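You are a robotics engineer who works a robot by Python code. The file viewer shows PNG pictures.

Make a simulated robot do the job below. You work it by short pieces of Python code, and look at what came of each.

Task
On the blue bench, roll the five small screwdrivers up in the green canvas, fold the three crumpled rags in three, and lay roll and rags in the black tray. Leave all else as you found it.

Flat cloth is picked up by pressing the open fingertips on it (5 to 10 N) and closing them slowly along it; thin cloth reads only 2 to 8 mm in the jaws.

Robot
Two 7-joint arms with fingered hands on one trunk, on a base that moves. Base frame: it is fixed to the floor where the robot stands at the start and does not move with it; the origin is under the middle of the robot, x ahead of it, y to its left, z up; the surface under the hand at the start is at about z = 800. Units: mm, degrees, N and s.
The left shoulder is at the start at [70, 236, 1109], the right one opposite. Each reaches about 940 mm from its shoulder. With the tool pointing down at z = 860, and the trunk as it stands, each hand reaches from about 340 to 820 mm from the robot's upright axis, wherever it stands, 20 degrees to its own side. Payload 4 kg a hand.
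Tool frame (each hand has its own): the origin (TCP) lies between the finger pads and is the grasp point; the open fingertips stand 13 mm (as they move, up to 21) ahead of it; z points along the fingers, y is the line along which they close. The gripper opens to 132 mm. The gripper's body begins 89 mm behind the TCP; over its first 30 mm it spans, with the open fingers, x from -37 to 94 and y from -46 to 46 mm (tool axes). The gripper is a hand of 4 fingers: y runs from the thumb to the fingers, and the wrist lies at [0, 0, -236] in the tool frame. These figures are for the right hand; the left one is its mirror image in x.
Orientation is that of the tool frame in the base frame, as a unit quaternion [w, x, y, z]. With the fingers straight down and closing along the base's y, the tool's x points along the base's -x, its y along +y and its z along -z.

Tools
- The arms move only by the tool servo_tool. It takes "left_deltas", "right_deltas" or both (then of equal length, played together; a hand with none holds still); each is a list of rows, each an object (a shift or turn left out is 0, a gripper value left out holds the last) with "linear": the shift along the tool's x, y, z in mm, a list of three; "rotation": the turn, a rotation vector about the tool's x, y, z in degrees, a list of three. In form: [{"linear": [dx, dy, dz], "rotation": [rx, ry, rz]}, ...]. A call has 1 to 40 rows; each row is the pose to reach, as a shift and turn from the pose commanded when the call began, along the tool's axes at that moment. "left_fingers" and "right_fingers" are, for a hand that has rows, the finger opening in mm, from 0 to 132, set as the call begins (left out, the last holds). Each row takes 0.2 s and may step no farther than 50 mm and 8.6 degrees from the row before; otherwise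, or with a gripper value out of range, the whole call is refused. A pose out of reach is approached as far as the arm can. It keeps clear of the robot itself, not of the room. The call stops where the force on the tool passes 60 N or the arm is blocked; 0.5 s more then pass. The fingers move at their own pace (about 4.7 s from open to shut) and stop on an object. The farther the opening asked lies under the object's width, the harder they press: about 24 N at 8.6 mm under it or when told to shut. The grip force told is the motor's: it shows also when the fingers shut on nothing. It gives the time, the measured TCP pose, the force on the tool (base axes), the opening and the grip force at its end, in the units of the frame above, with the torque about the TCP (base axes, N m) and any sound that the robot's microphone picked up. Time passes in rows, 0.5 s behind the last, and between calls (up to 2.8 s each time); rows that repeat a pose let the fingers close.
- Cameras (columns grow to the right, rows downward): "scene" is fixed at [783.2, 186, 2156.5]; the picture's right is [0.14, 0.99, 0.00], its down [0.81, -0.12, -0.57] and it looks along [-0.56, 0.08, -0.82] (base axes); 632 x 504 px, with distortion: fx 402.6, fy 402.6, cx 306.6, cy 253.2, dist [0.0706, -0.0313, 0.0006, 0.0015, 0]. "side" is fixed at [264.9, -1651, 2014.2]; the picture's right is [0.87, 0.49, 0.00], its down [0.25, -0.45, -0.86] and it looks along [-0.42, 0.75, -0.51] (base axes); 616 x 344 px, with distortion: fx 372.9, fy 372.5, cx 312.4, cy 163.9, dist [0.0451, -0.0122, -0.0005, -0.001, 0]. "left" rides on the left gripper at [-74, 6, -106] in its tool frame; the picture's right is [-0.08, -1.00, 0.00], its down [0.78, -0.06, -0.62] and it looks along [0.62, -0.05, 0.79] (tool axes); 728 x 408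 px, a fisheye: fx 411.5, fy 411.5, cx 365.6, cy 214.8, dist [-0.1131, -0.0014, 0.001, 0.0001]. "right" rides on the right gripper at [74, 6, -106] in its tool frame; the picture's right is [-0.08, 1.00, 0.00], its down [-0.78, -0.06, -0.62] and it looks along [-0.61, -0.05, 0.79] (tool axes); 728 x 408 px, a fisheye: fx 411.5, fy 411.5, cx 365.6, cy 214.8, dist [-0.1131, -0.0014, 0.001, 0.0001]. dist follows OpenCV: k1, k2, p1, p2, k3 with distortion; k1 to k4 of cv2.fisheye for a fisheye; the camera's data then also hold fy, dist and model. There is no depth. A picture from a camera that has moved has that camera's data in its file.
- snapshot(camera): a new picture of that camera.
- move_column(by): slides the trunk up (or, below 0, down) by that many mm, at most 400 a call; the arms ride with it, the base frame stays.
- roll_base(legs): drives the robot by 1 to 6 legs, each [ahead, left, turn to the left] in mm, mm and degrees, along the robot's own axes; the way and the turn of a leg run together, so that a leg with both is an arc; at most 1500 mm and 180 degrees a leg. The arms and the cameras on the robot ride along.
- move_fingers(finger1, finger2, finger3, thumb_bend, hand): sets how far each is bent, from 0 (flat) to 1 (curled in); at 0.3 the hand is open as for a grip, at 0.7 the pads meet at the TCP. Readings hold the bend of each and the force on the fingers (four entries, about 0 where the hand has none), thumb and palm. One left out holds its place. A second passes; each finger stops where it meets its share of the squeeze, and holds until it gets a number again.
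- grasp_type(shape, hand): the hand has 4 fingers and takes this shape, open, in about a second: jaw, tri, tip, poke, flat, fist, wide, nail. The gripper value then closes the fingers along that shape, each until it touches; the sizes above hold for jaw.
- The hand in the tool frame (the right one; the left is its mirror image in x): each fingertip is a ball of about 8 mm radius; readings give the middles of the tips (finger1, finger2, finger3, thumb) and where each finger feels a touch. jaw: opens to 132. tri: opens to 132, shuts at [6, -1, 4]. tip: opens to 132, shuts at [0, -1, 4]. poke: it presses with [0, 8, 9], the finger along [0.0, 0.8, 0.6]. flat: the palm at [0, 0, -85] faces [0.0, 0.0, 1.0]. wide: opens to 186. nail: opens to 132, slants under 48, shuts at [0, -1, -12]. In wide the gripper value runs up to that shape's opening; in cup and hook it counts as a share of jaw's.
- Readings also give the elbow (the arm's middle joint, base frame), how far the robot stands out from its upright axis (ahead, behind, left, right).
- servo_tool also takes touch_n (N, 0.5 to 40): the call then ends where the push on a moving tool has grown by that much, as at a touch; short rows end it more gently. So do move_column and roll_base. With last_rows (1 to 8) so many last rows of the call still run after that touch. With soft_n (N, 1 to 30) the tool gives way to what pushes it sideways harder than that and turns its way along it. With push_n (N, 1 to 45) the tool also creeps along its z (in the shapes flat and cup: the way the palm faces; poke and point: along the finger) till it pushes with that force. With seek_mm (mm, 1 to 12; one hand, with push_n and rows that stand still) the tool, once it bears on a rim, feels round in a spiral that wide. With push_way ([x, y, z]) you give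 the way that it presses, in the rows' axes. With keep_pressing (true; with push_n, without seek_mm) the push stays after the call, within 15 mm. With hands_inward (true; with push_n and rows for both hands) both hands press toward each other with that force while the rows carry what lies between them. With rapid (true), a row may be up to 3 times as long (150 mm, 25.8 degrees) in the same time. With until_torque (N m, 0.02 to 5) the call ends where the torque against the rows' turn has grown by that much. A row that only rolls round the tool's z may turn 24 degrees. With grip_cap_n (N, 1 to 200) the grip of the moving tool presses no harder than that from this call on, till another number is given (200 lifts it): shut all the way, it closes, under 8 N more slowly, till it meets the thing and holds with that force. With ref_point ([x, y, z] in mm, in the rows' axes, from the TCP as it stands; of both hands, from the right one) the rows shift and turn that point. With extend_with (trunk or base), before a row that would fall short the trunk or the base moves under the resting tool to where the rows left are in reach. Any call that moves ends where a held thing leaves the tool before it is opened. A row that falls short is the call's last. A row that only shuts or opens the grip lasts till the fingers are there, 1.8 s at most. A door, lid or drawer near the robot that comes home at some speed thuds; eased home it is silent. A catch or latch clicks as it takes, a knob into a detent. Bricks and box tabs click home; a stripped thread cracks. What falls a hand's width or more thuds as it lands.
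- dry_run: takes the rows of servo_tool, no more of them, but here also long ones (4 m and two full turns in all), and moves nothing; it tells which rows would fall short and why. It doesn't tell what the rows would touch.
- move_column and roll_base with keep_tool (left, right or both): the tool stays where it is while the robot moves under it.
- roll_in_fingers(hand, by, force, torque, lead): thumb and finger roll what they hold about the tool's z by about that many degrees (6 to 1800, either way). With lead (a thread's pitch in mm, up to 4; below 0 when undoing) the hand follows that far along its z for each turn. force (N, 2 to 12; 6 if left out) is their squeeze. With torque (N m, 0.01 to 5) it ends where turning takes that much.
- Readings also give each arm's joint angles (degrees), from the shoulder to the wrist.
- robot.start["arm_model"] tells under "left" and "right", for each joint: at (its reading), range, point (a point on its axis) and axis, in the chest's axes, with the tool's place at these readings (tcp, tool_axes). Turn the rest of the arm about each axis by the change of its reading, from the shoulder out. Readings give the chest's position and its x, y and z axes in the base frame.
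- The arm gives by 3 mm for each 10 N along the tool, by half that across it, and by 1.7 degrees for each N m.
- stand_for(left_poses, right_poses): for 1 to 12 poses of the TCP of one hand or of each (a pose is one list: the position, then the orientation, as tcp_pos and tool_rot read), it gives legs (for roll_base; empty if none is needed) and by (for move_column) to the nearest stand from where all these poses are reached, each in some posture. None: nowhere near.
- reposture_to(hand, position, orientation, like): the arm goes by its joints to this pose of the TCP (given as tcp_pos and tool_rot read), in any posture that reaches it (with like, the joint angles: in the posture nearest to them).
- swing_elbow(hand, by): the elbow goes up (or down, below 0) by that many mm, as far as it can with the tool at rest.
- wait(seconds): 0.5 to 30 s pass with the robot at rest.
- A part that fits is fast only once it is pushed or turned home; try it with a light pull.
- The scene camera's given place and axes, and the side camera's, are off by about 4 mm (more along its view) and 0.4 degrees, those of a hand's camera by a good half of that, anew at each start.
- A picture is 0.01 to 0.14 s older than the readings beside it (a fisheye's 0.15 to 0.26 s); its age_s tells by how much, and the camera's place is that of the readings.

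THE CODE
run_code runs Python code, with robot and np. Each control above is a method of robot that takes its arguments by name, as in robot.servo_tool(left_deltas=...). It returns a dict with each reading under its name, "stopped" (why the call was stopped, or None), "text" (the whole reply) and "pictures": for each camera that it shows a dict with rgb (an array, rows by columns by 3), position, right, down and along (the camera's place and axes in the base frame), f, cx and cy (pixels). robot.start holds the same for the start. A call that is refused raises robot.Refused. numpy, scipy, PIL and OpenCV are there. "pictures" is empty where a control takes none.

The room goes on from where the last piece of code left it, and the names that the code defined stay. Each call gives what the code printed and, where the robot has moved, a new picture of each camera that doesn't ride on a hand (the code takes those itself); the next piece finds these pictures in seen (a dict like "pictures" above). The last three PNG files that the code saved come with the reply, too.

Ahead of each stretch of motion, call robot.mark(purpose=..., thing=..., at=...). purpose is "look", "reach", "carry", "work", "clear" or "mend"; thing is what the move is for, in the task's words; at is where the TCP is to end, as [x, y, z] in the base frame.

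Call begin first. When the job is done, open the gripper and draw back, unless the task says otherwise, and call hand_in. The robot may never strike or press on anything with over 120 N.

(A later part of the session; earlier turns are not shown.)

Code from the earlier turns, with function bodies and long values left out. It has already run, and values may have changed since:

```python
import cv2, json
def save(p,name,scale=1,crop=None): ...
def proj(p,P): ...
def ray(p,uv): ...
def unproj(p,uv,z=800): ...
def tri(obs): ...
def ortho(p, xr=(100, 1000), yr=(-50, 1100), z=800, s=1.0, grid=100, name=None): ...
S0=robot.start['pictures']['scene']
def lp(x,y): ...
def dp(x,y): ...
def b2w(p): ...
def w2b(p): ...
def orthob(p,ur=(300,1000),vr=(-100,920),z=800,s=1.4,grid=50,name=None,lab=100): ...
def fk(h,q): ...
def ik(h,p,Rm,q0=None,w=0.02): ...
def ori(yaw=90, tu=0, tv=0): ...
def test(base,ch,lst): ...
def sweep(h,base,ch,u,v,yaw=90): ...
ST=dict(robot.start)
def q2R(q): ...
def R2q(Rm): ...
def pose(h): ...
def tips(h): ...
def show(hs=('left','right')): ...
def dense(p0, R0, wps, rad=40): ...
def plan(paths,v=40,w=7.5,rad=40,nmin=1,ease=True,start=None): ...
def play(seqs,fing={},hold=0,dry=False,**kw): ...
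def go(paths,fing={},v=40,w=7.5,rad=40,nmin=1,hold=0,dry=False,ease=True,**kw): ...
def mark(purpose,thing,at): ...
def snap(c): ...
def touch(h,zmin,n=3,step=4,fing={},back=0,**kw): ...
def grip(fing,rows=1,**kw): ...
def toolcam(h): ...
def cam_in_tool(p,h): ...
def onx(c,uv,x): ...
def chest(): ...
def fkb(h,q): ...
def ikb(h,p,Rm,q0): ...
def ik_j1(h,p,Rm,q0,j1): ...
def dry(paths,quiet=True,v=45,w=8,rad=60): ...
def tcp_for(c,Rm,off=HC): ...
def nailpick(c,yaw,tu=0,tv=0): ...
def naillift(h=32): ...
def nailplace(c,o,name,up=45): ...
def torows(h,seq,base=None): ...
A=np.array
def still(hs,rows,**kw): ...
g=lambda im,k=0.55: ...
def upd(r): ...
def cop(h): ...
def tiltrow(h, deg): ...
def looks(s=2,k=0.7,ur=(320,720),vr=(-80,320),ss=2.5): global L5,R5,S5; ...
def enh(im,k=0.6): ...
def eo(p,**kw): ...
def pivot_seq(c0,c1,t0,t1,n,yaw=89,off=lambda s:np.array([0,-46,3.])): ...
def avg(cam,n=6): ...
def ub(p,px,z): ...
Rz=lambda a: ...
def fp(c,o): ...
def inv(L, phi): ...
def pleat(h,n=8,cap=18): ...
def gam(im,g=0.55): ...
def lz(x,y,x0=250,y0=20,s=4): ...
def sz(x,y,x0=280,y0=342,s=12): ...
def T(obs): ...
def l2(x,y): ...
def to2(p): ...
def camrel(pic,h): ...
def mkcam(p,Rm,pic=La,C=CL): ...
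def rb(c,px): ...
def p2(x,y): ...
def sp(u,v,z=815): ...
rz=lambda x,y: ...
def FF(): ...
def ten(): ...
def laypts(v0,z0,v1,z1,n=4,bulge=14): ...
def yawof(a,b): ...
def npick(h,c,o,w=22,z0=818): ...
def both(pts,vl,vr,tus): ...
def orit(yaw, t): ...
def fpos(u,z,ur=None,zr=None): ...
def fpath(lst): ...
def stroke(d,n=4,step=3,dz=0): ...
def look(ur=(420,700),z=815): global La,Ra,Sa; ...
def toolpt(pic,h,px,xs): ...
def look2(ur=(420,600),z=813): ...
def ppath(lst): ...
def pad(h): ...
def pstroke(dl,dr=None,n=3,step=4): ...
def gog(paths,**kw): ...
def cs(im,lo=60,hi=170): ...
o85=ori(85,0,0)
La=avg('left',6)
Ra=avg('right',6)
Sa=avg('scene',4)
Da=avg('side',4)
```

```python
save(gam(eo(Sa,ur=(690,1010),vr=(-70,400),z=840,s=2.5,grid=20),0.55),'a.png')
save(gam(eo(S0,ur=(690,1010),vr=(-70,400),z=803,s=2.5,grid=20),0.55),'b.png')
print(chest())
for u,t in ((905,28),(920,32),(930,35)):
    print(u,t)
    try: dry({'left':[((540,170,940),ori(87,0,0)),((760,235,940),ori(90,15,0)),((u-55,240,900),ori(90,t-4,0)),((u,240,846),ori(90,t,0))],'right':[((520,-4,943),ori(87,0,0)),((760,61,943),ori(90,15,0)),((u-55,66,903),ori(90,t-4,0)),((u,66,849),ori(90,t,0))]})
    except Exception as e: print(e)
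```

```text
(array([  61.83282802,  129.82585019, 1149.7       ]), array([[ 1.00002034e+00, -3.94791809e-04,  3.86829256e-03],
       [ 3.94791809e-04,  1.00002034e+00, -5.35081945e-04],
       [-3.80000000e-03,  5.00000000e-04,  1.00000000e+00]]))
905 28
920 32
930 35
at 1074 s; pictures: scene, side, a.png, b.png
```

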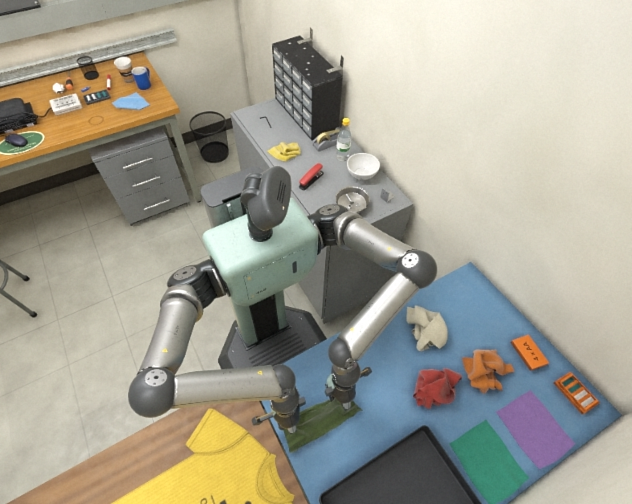

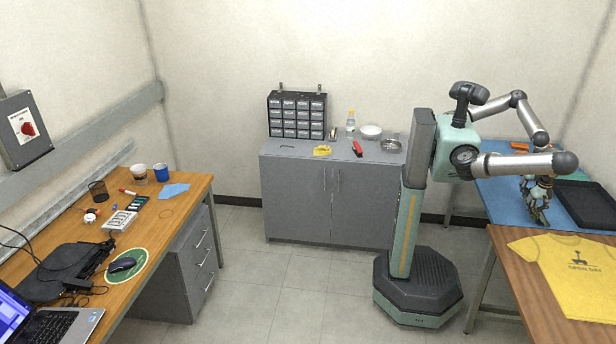

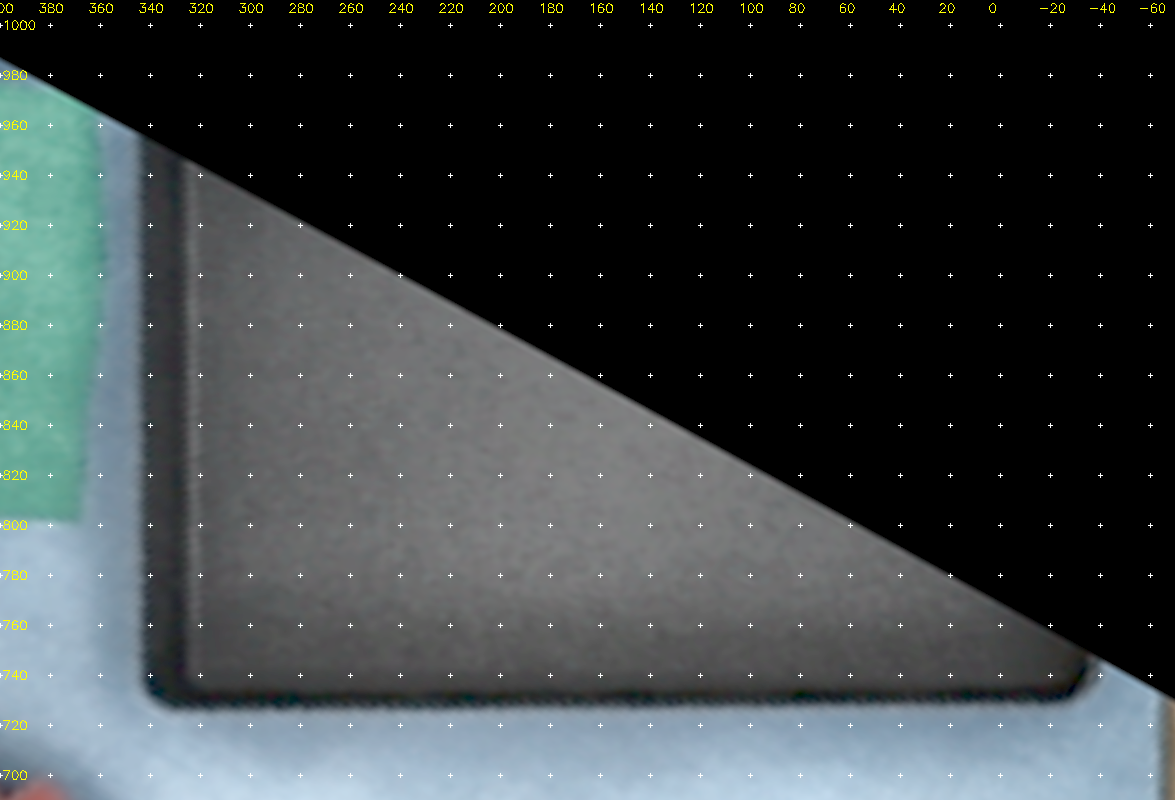

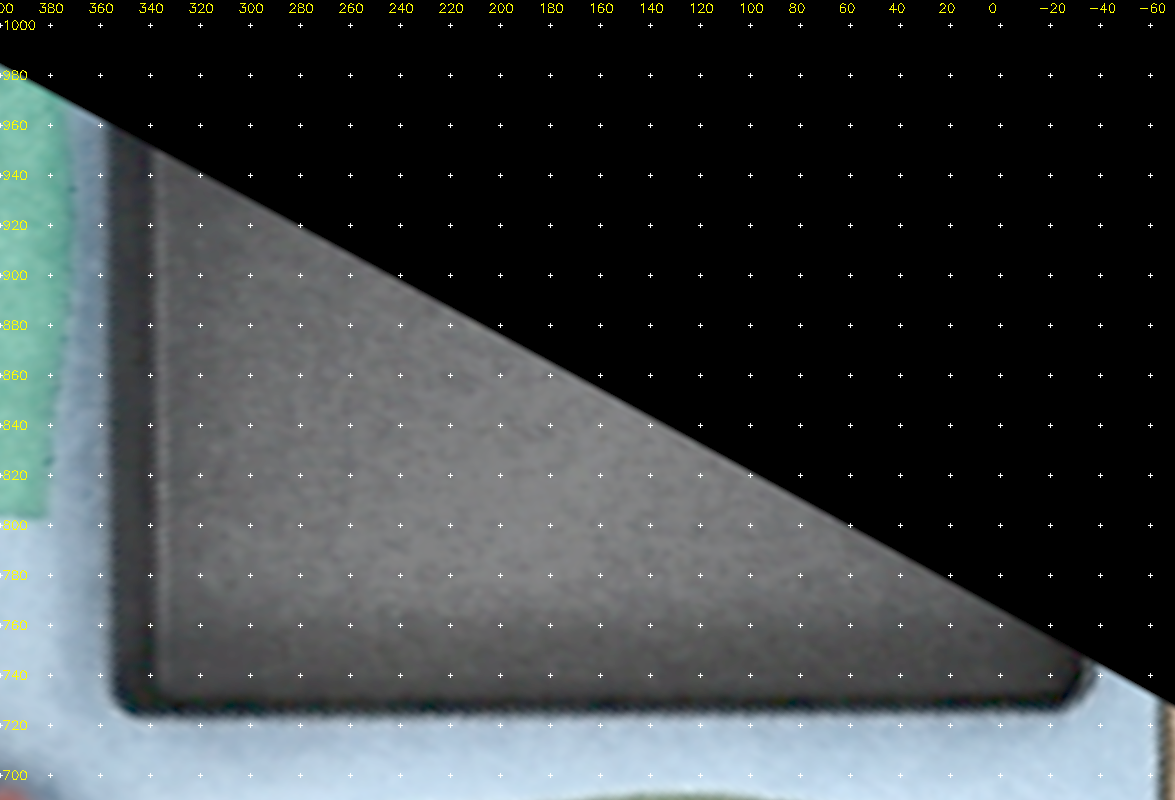

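```python
for u,t in ((905,28),(920,32),(930,35),(935,40)):
    print(u,t,dry({'left':[((540,170,940),ori(87,0,0)),((760,235,940),ori(90,15,0)),((u-55,240,900),ori(90,t-4,0)),((u,240,846),ori(90,t,0))],'right':[((520,-4,943),ori(87,0,0)),((760,61,943),ori(90,15,0)),((u-55,66,903),ori(90,t-4,0)),((u,66,849),ori(90,t,0))]}))
print(tips('left').round(1),tips('right').round(1))
```

```text
905 28 (11, 'right hand would fall short: row 11 (row 11: joint 3 at its end (1 is at the shoulder); short by 8.0 mm and 0.0 degrees; another posture of the arm reaches the last pose; with extend_with the robot looks for a place from which the rows are in reach)')
920 32 (12, 'right hand would fall short: row 12 (row 12: joint 3 at its end (1 is at the shoulder); short by 6.0 mm and 0.0 degrees; another posture of the arm reaches the last pose; with extend_with the robot looks for a place from which the rows are in reach)')
930 35 (12, 'every row is in reach')
935 40 (12, 'every row is in reach')
[[551.2 180.6 866.3]
 [526.5 159.6 856.9]
 [537.4 134.9 861.1]
 [541.9 158.  866.4]] [[527.2 -39.9 870.1]
 [504.2 -14.5 862.2]
 [518.    7.9 865.5]
 [523.7 -16.1 866.8]]
at 1074 s; pictures: scene, side
```

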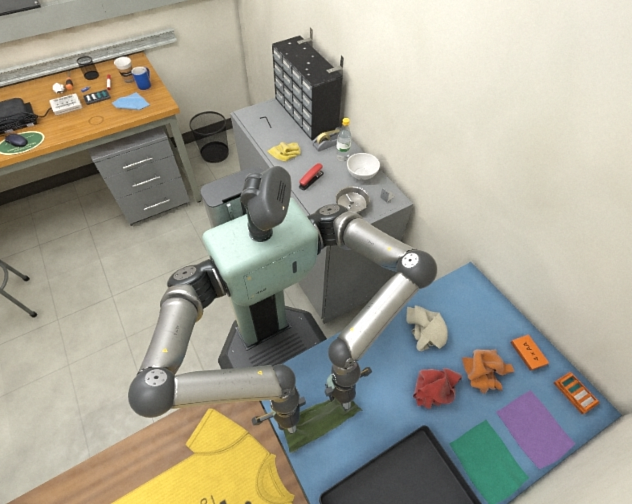

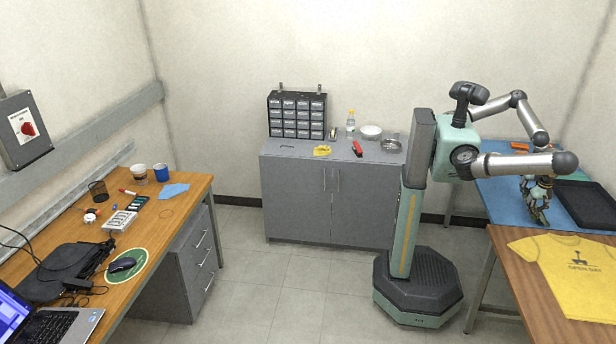

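```python
mark('carry','canvas roll',(925,215,846))
r=gog({'left':[((545,160,900),ori(86,0,0)),((600,190,945),ori(89,4,0))],'right':[((524,-12.5,903),ori(86,0,0)),((597,16.5,948),ori(89,4,0))]},v=14)
show()
upd(robot.roll_base(legs=[[40,0,0]])); show(); print(chest()[0])
look(ur=(560,880))
```

```text
t 1076.5 stopped: None
left [600.2 190.4 945.3] z [ 0.07  0.   -1.  ] y [-1.    0.01 -0.07] F [-0.1 -1.4 -1.2] w 0.0 gf 24.5 ff [0.0, 0.0, 0.1, 0.1, 0.0, 0.0] q [123, 15, -117, 98, -68, 25, -10]
right [596.6  17.4 947.7] z [ 0.06 -0.   -1.  ] y [-1.    0.01 -0.06] F [ 0.3 -0.  -0.5] w 0.0 gf 24.5 ff [0.0, 0.0, 0.0, 0.1, 0.1, 0.0] q [124, 23, -117, 102, -70, 24, -13]
t 1078.0 stopped: None
left [639.2 190.2 945.3] z [ 0.07  0.   -1.  ] y [-1.    0.01 -0.07] F [-0.2 -2.3 -1.1] w 0.0 gf 23.9 ff [0.0, 0.0, 0.0, 0.0, 0.0, 0.1] q [123, 15, -117, 98, -68, 25, -10]
right [635.7  17.3 947.5] z [ 0.07 -0.   -1.  ] y [-1.    0.01 -0.07] F [-0.1 -0.3 -0.8] w 0.0 gf 23.6 ff [0.0, 0.0, 0.1, 0.1, 0.0, 0.0] q [124, 23, -117, 102, -70, 24, -12]
[ 101.6808523   130.24413336 1149.2       ]
at 1078 s; pictures: scene, side, lr.png, a.png
```

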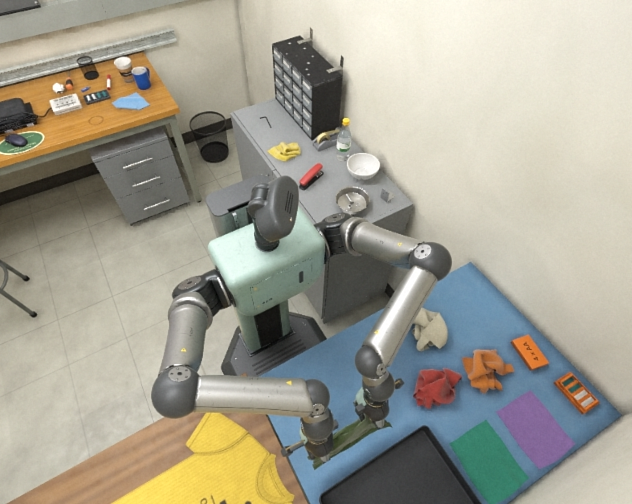

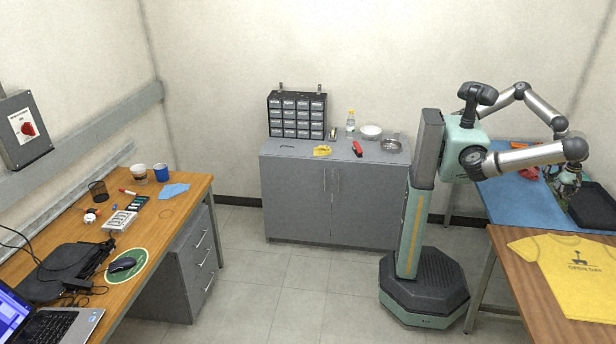

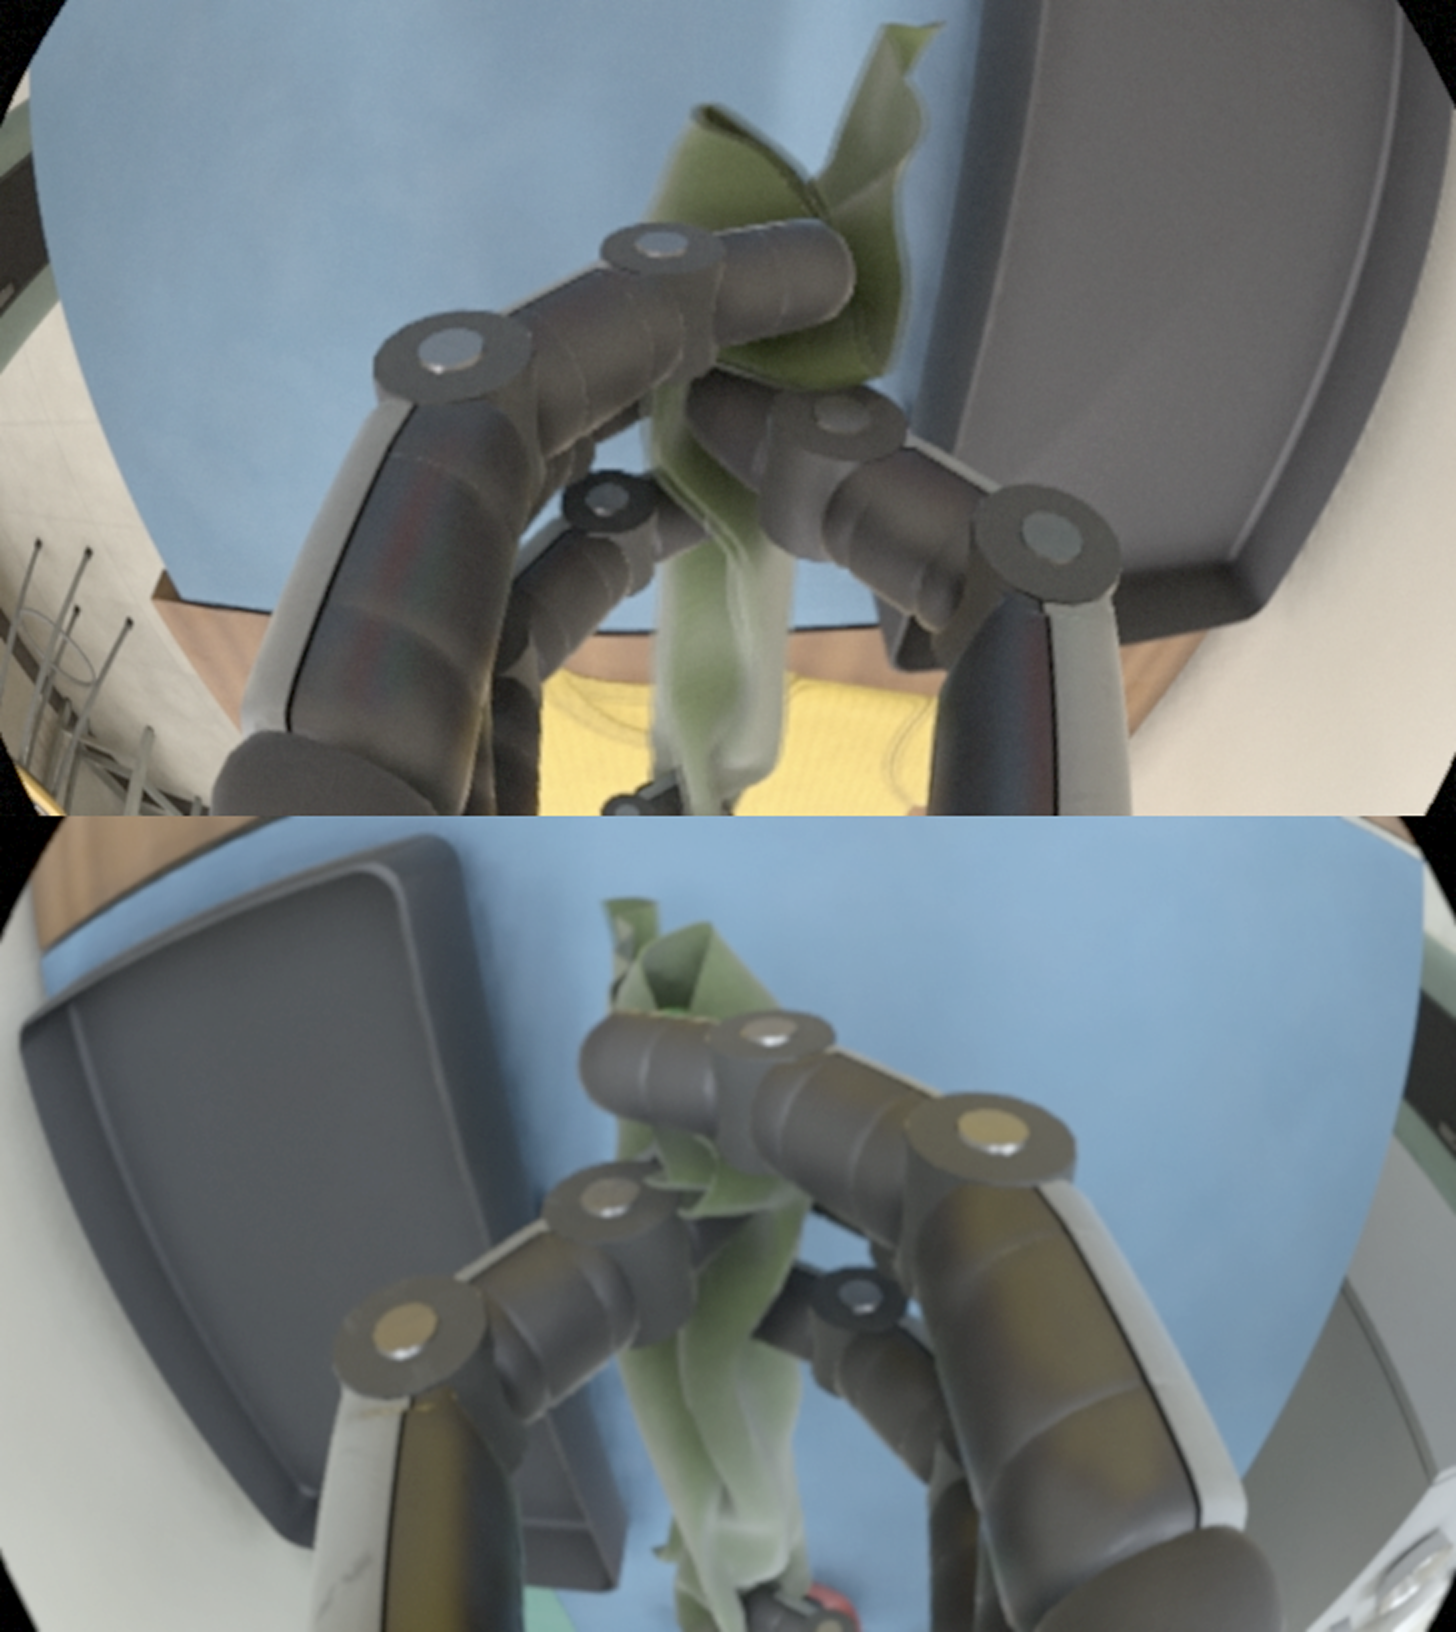

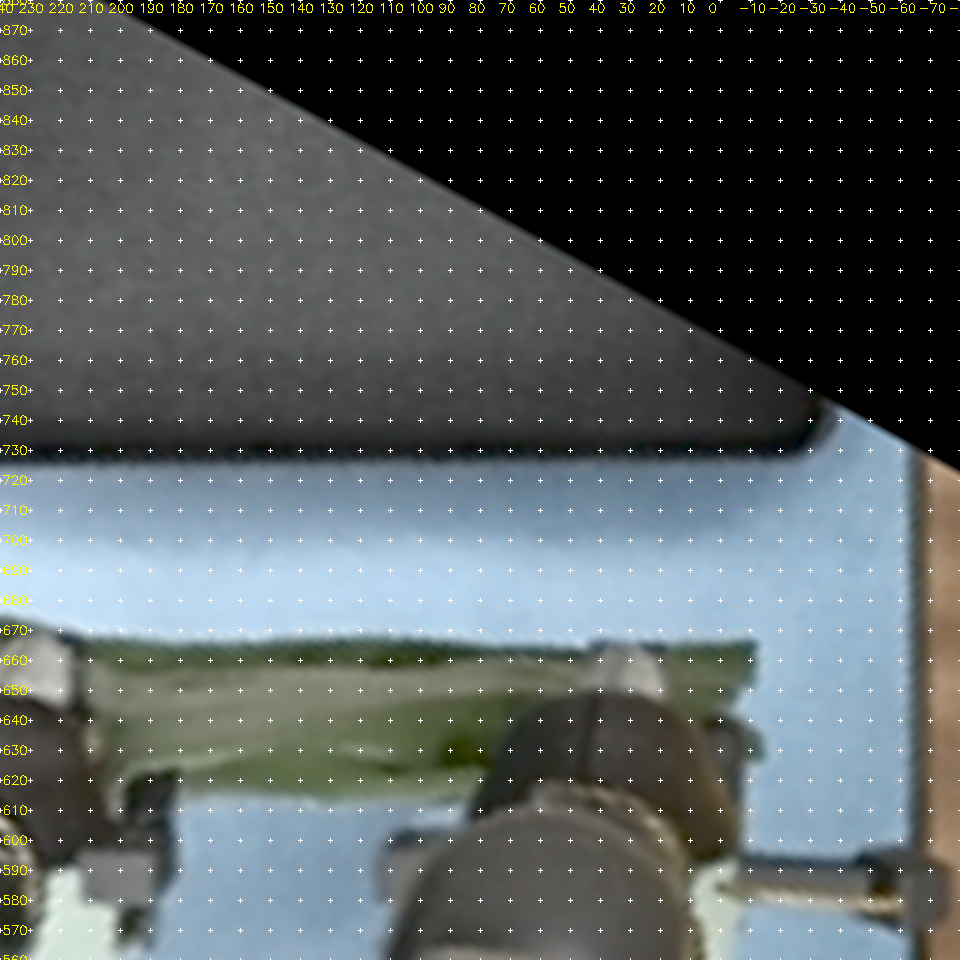

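```python
def atv(pic,px,v):
    a=ub(pic,px,800.);b=ub(pic,px,900.); t=(v-a[1])/(b[1]-a[1]); return (a+(b-a)*t).round(1)
for q in ((705,105),(885,25),(940,22)):
    print('L',q,[atv(La,p2(*q),v) for v in (222,228,234)])
for q in ((705,108),(605,85),(655,85)):
    print('R',q,[atv(Ra,p2(*q),v) for v in (-14,-20,-26)])
Da=avg('side',4)
save(cv2.resize(gam(Da['rgb'],0.6)[150:240,525:615],None,fx=10,fy=10,interpolation=cv2.INTER_CUBIC),'b.png')
# tray rim corner / floor from two cameras
print(T([(La,p2(900,668)),(Ra,p2(440,20))]))
print(T([(La,p2(1262,612)),(Ra,p2(22,225))]))
print(T([(La,p2(1230,562)),(Ra,p2(72,195))]))
```

```text
L (705, 105) [array([634.5, 222. , 897. ]), array([633.2, 228. , 919.4]), array([631.9, 234. , 941.8])]
L (885, 25) [array([707.9, 222. , 752.9]), array([695.9, 228. , 796.4]), array([683.9, 234. , 839.9])]
L (940, 22) [array([743.1, 222. , 713.9]), array([726. , 228. , 763.1]), array([708.8, 234. , 812.3])]
R (705, 108) [array([641.6, -14. , 896.3]), array([638.7, -20. , 918.7]), array([635.9, -26. , 941. ])]
R (605, 85) [array([668.8, -14. , 863.8]), array([662.1, -20. , 891. ]), array([655.3, -26. , 918.1])]
R (655, 85) [array([655.6, -14. , 870.4]), array([650.7, -20. , 896.5]), array([645.9, -26. , 922.6])]
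(array([729. , -37.1, 841.1]), ([array([-9.3, -2.4]), array([-15. ,   5.3])],))
(array([972.4, -30.6, 847.7]), ([array([-0.2, -0.2]), array([-0.3,  0.2])],))
(array([962. , -25. , 810.7]), ([array([0.7, 0.5]), array([ 0.9, -0.7])],))
at 1078 s; pictures: b.png
```

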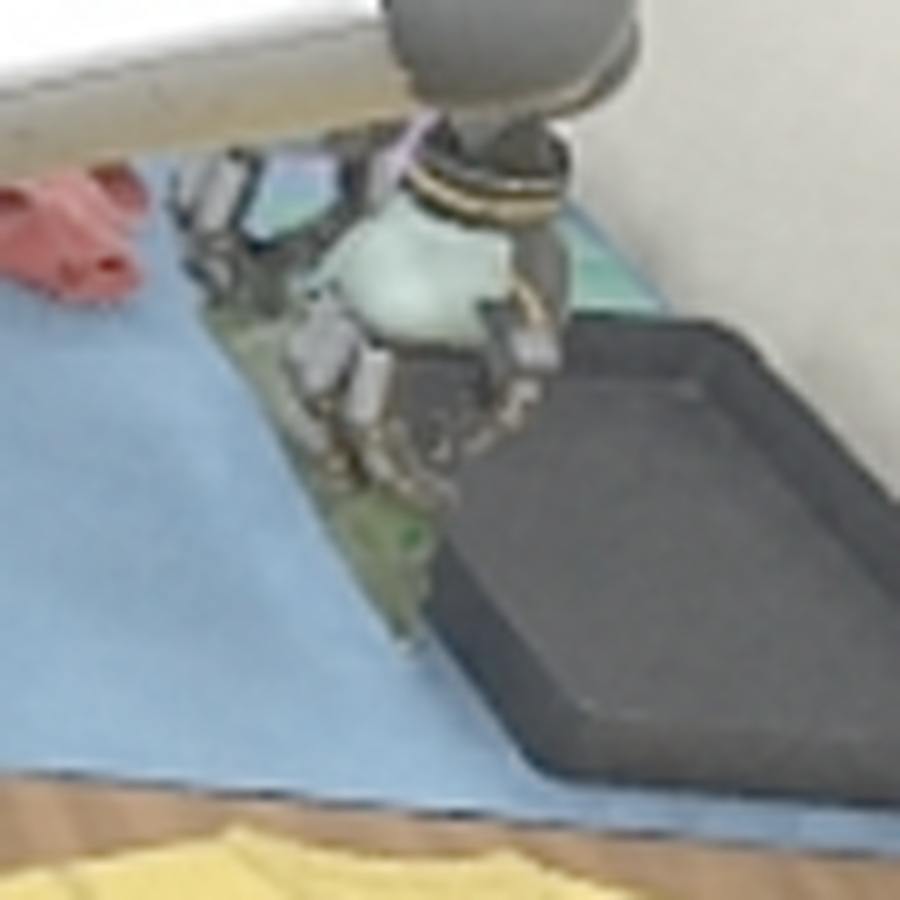

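```python
def two(pts,dv=172.8,dz=2.5,du=-3.5):
    return {'left':[((u,v,z),ori(89,t,0)) for u,v,z,t in pts],'right':[((u+du,v-dv,z+dz),ori(89,t,0)) for u,v,z,t in pts]}
r=gog(two([(690,200,912,4),(728,205,904,4),(760,208,899,5),(779,210,877,6),(805,212,868,7)]),v=12,rad=15)
show()
look(ur=(660,980))
Da=avg('side',4)
save(cv2.resize(gam(Da['rgb'],0.6)[150:240,526:616],None,fx=10,fy=10,interpolation=cv2.INTER_CUBIC),'b.png')
```

```text
t 1083.2 stopped: None
left [805.4 211.7 868.7] z [ 0.12  0.   -0.99] y [-0.99  0.02 -0.12] F [-0.2 -1.9 -1.2] w 0.0 gf 24.5 ff [0.0, 0.1, 0.0, 0.0, 0.1, 0.0] q [106, 1, -127, 52, -65, 29, -37]
right [801.2  38.8 871.4] z [ 0.12  0.   -0.99] y [-0.99  0.02 -0.12] F [ 0.3  0.5 -0.3] w 0.0 gf 24.2 ff [0.1, 0.0, 0.0, 0.0, 0.0, 0.0] q [108, 4, -126, 56, -65, 28, -34]
at 1083 s; pictures: scene, side, lr.png, a.png, b.png
```

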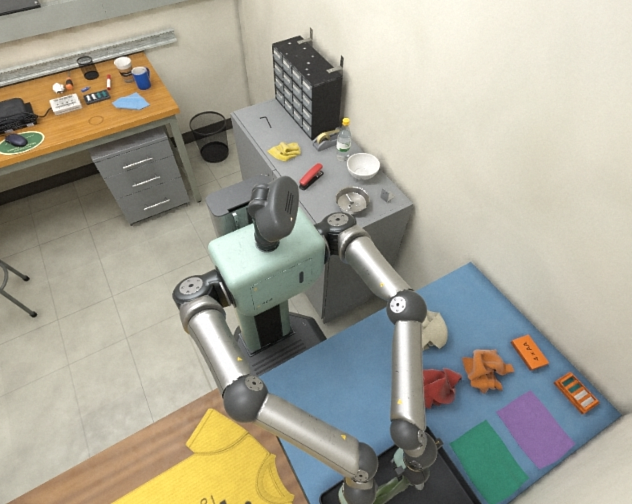

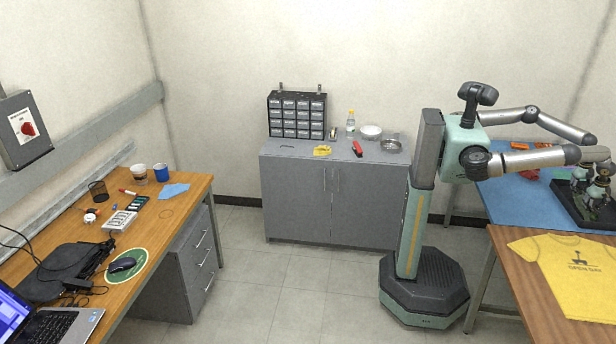

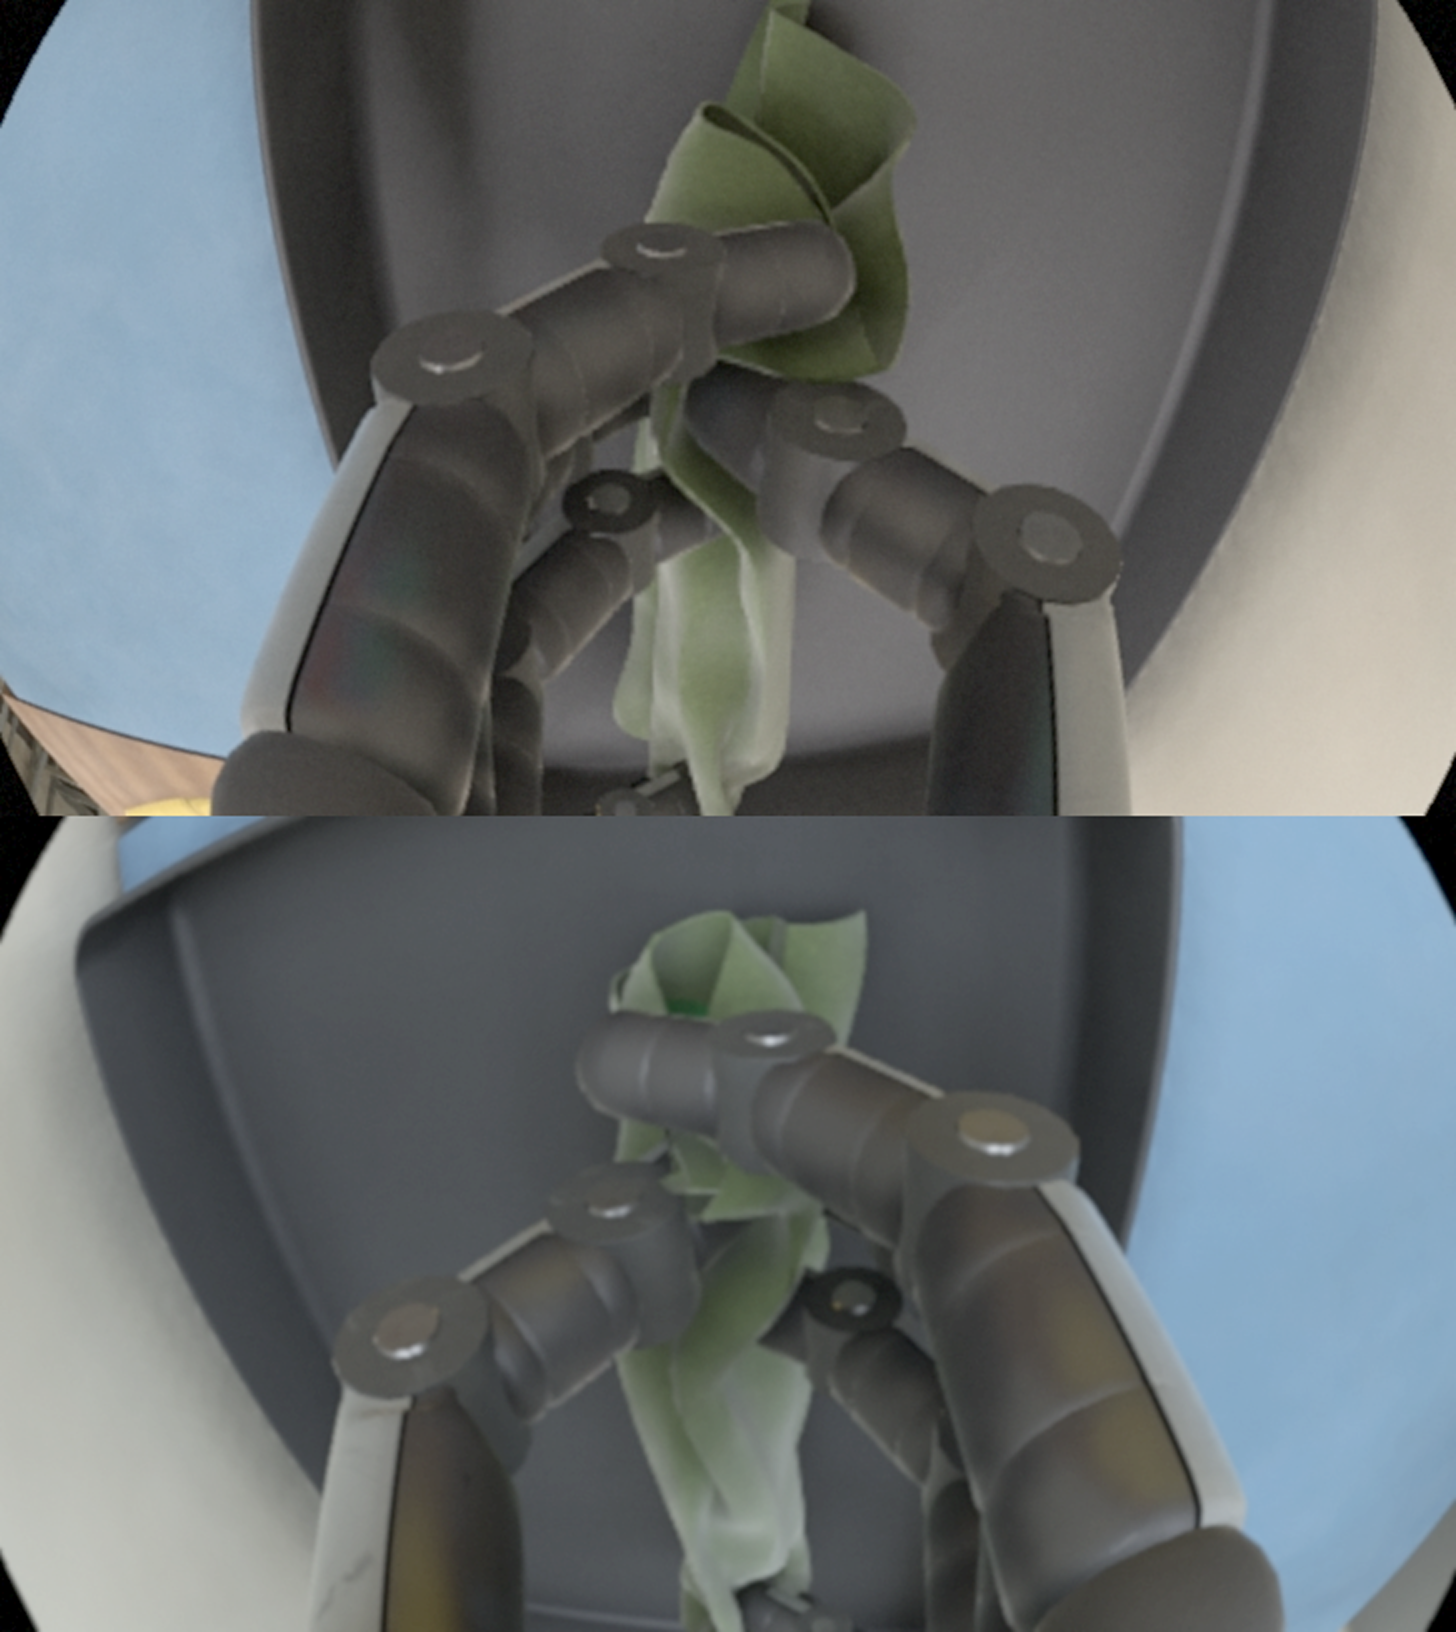

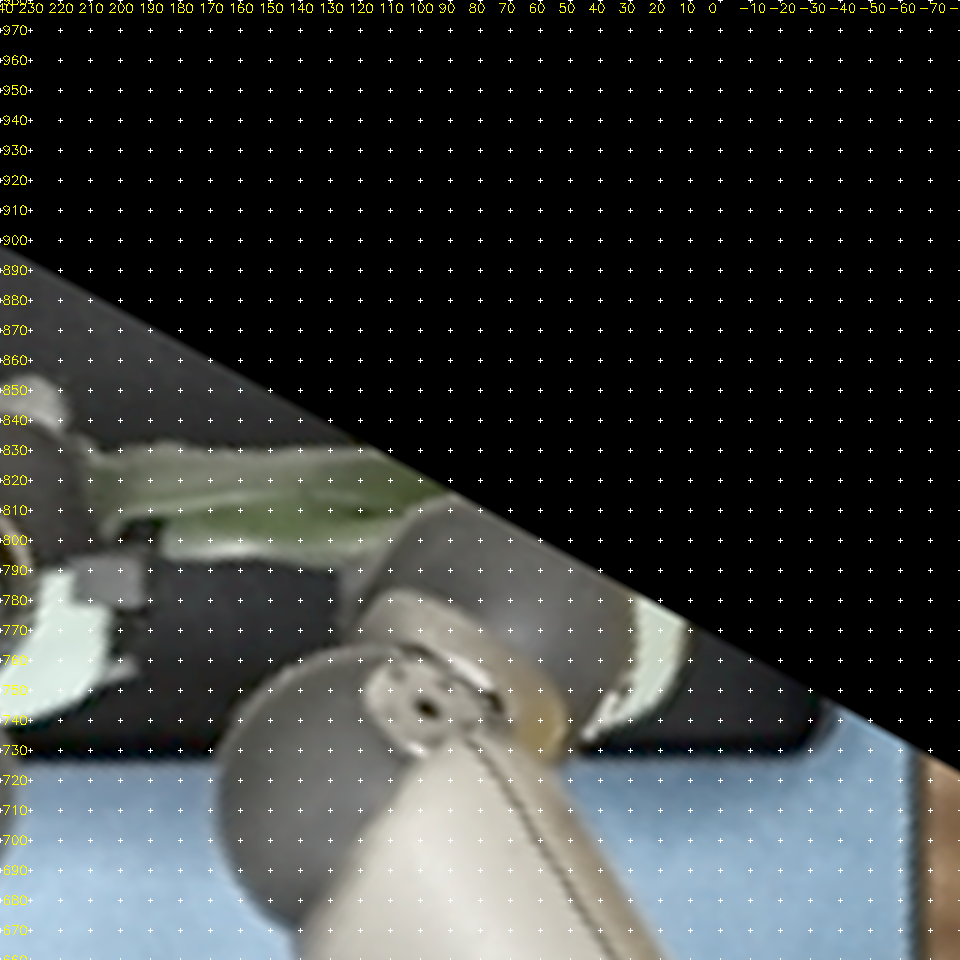

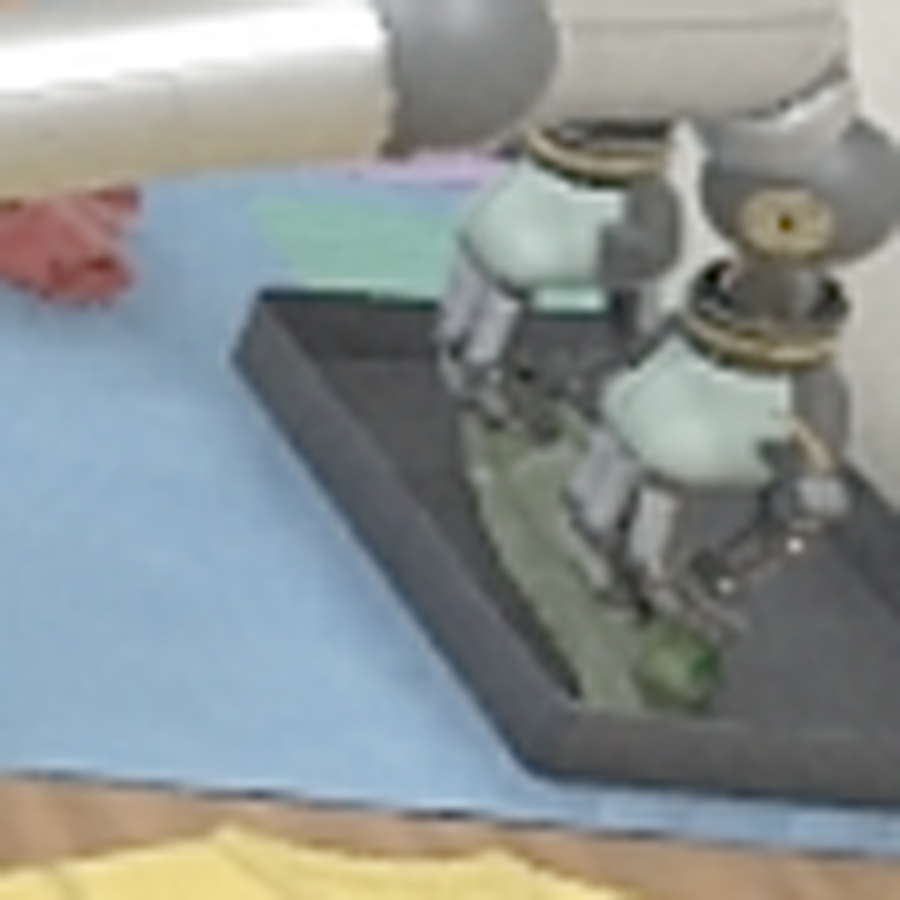

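```python
r=gog(two([(850,214,858,12),(895,215,852,18),(920,215,847,21)]),v=12,rad=20,hold=2)
show(); print(ST['left_mean force'],ST['right_mean force'])
look(ur=(660,980))
Da=avg('side',4)
save(cv2.resize(gam(Da['rgb'],0.6)[150:240,526:616],None,fx=10,fy=10,interpolation=cv2.INTER_CUBIC),'b.png')
```

```text
NOT MOVED: left hand would fall short: row 3 (row 3: joint 3 at its end (1 is at the shoulder); short by 11.0 mm and 1.0 degrees; another posture of the arm reaches the last pose; with extend_with the robot looks for a place from which the rows are in reach)
Traceback (most recent call last):
  File "code328", line 1, in <module>
    r=gog(two([(850,214,858,12),(895,215,852,18),(920,215,847,21)]),v=12,rad=20,hold=2)
  File "code294", line 3, in gog
    r=_gog0(paths,**kw)
  File "code158", line 7, in gog
    print('NOT MOVED:',t); raise RuntimeError('dry run failed')
                           ^^^^^^^^^^^^^^^^^^^^^^^^^^^^^^^^^^^^
RuntimeError: dry run failed
at 1083 s; pictures: scene, side
```

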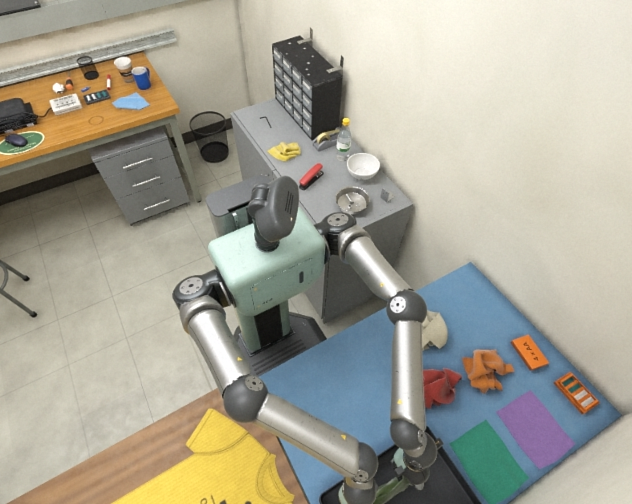

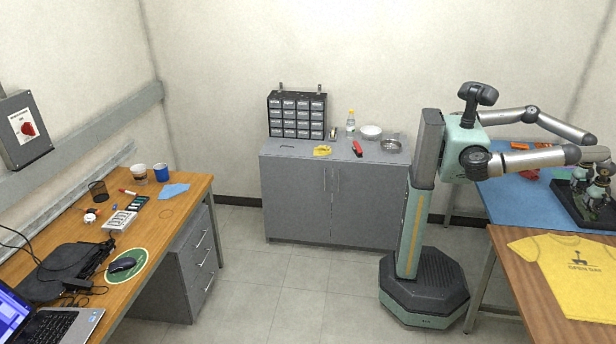

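```python
for t in (24,27,30):
    print(t,dry(two([(850,216,858,t-10),(895,218,852,t-3),(920,220,847,t),(928,220,838,t+1)])))
```

```text
24 (3, 'every row is in reach')
27 (4, 'every row is in reach')
30 (4, 'every row is in reach')
at 1083 s; pictures: scene, side
```

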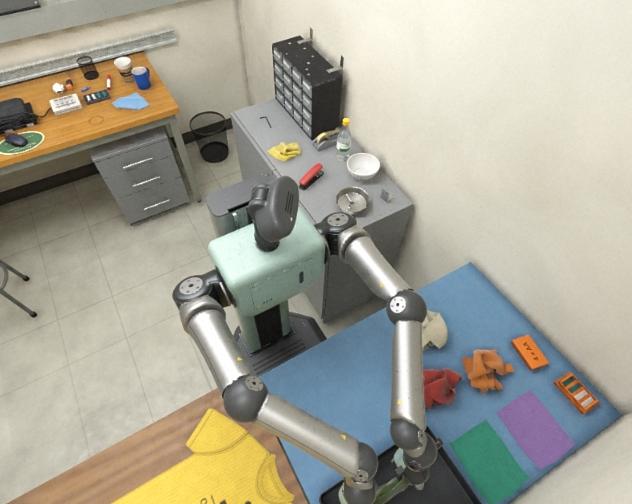

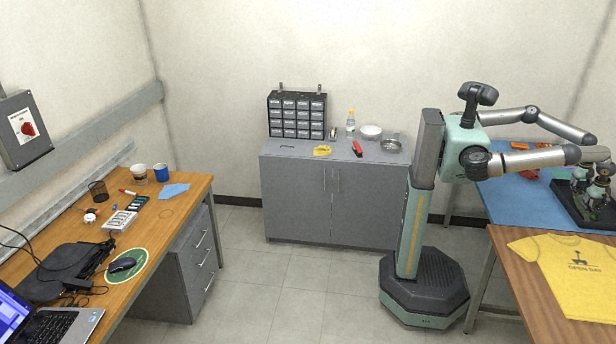

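```python
r=gog(two([(850,216,858,16),(895,218,852,23),(922,220,847,26)]),v=12,rad=20,hold=2)
show(); print(ST['left_mean force'],ST['right_mean force'])
look(ur=(660,980))
Da=avg('side',4)
save(cv2.resize(gam(Da['rgb'],0.6)[150:240,526:616],None,fx=10,fy=10,interpolation=cv2.INTER_CUBIC),'b.png')
```

```text
t 1087.1 stopped: None
left [921.5 219.7 847.1] z [ 0.43 -0.   -0.9 ] y [-0.9   0.01 -0.43] F [-0.2 -1.6 -0.7] w 0.0 gf 23.4 ff [0.0, 0.1, 0.0, 0.0, 0.0, 0.0] q [97, -4, -128, 33, -52, 18, -42]
right [919.  47. 849.] z [ 0.44 -0.   -0.9 ] y [-0.9   0.02 -0.44] F [0.1 0.4 0.4] w 0.0 gf 24.1 ff [0.0, 0.0, 0.1, 0.2, 0.0, 0.0] q [98, -4, -129, 35, -52, 17, -38]
[0.18, -0.93, -0.54] [0.37, -0.43, 0.17]
at 1087 s; pictures: scene, side, lr.png, a.png, b.png
```

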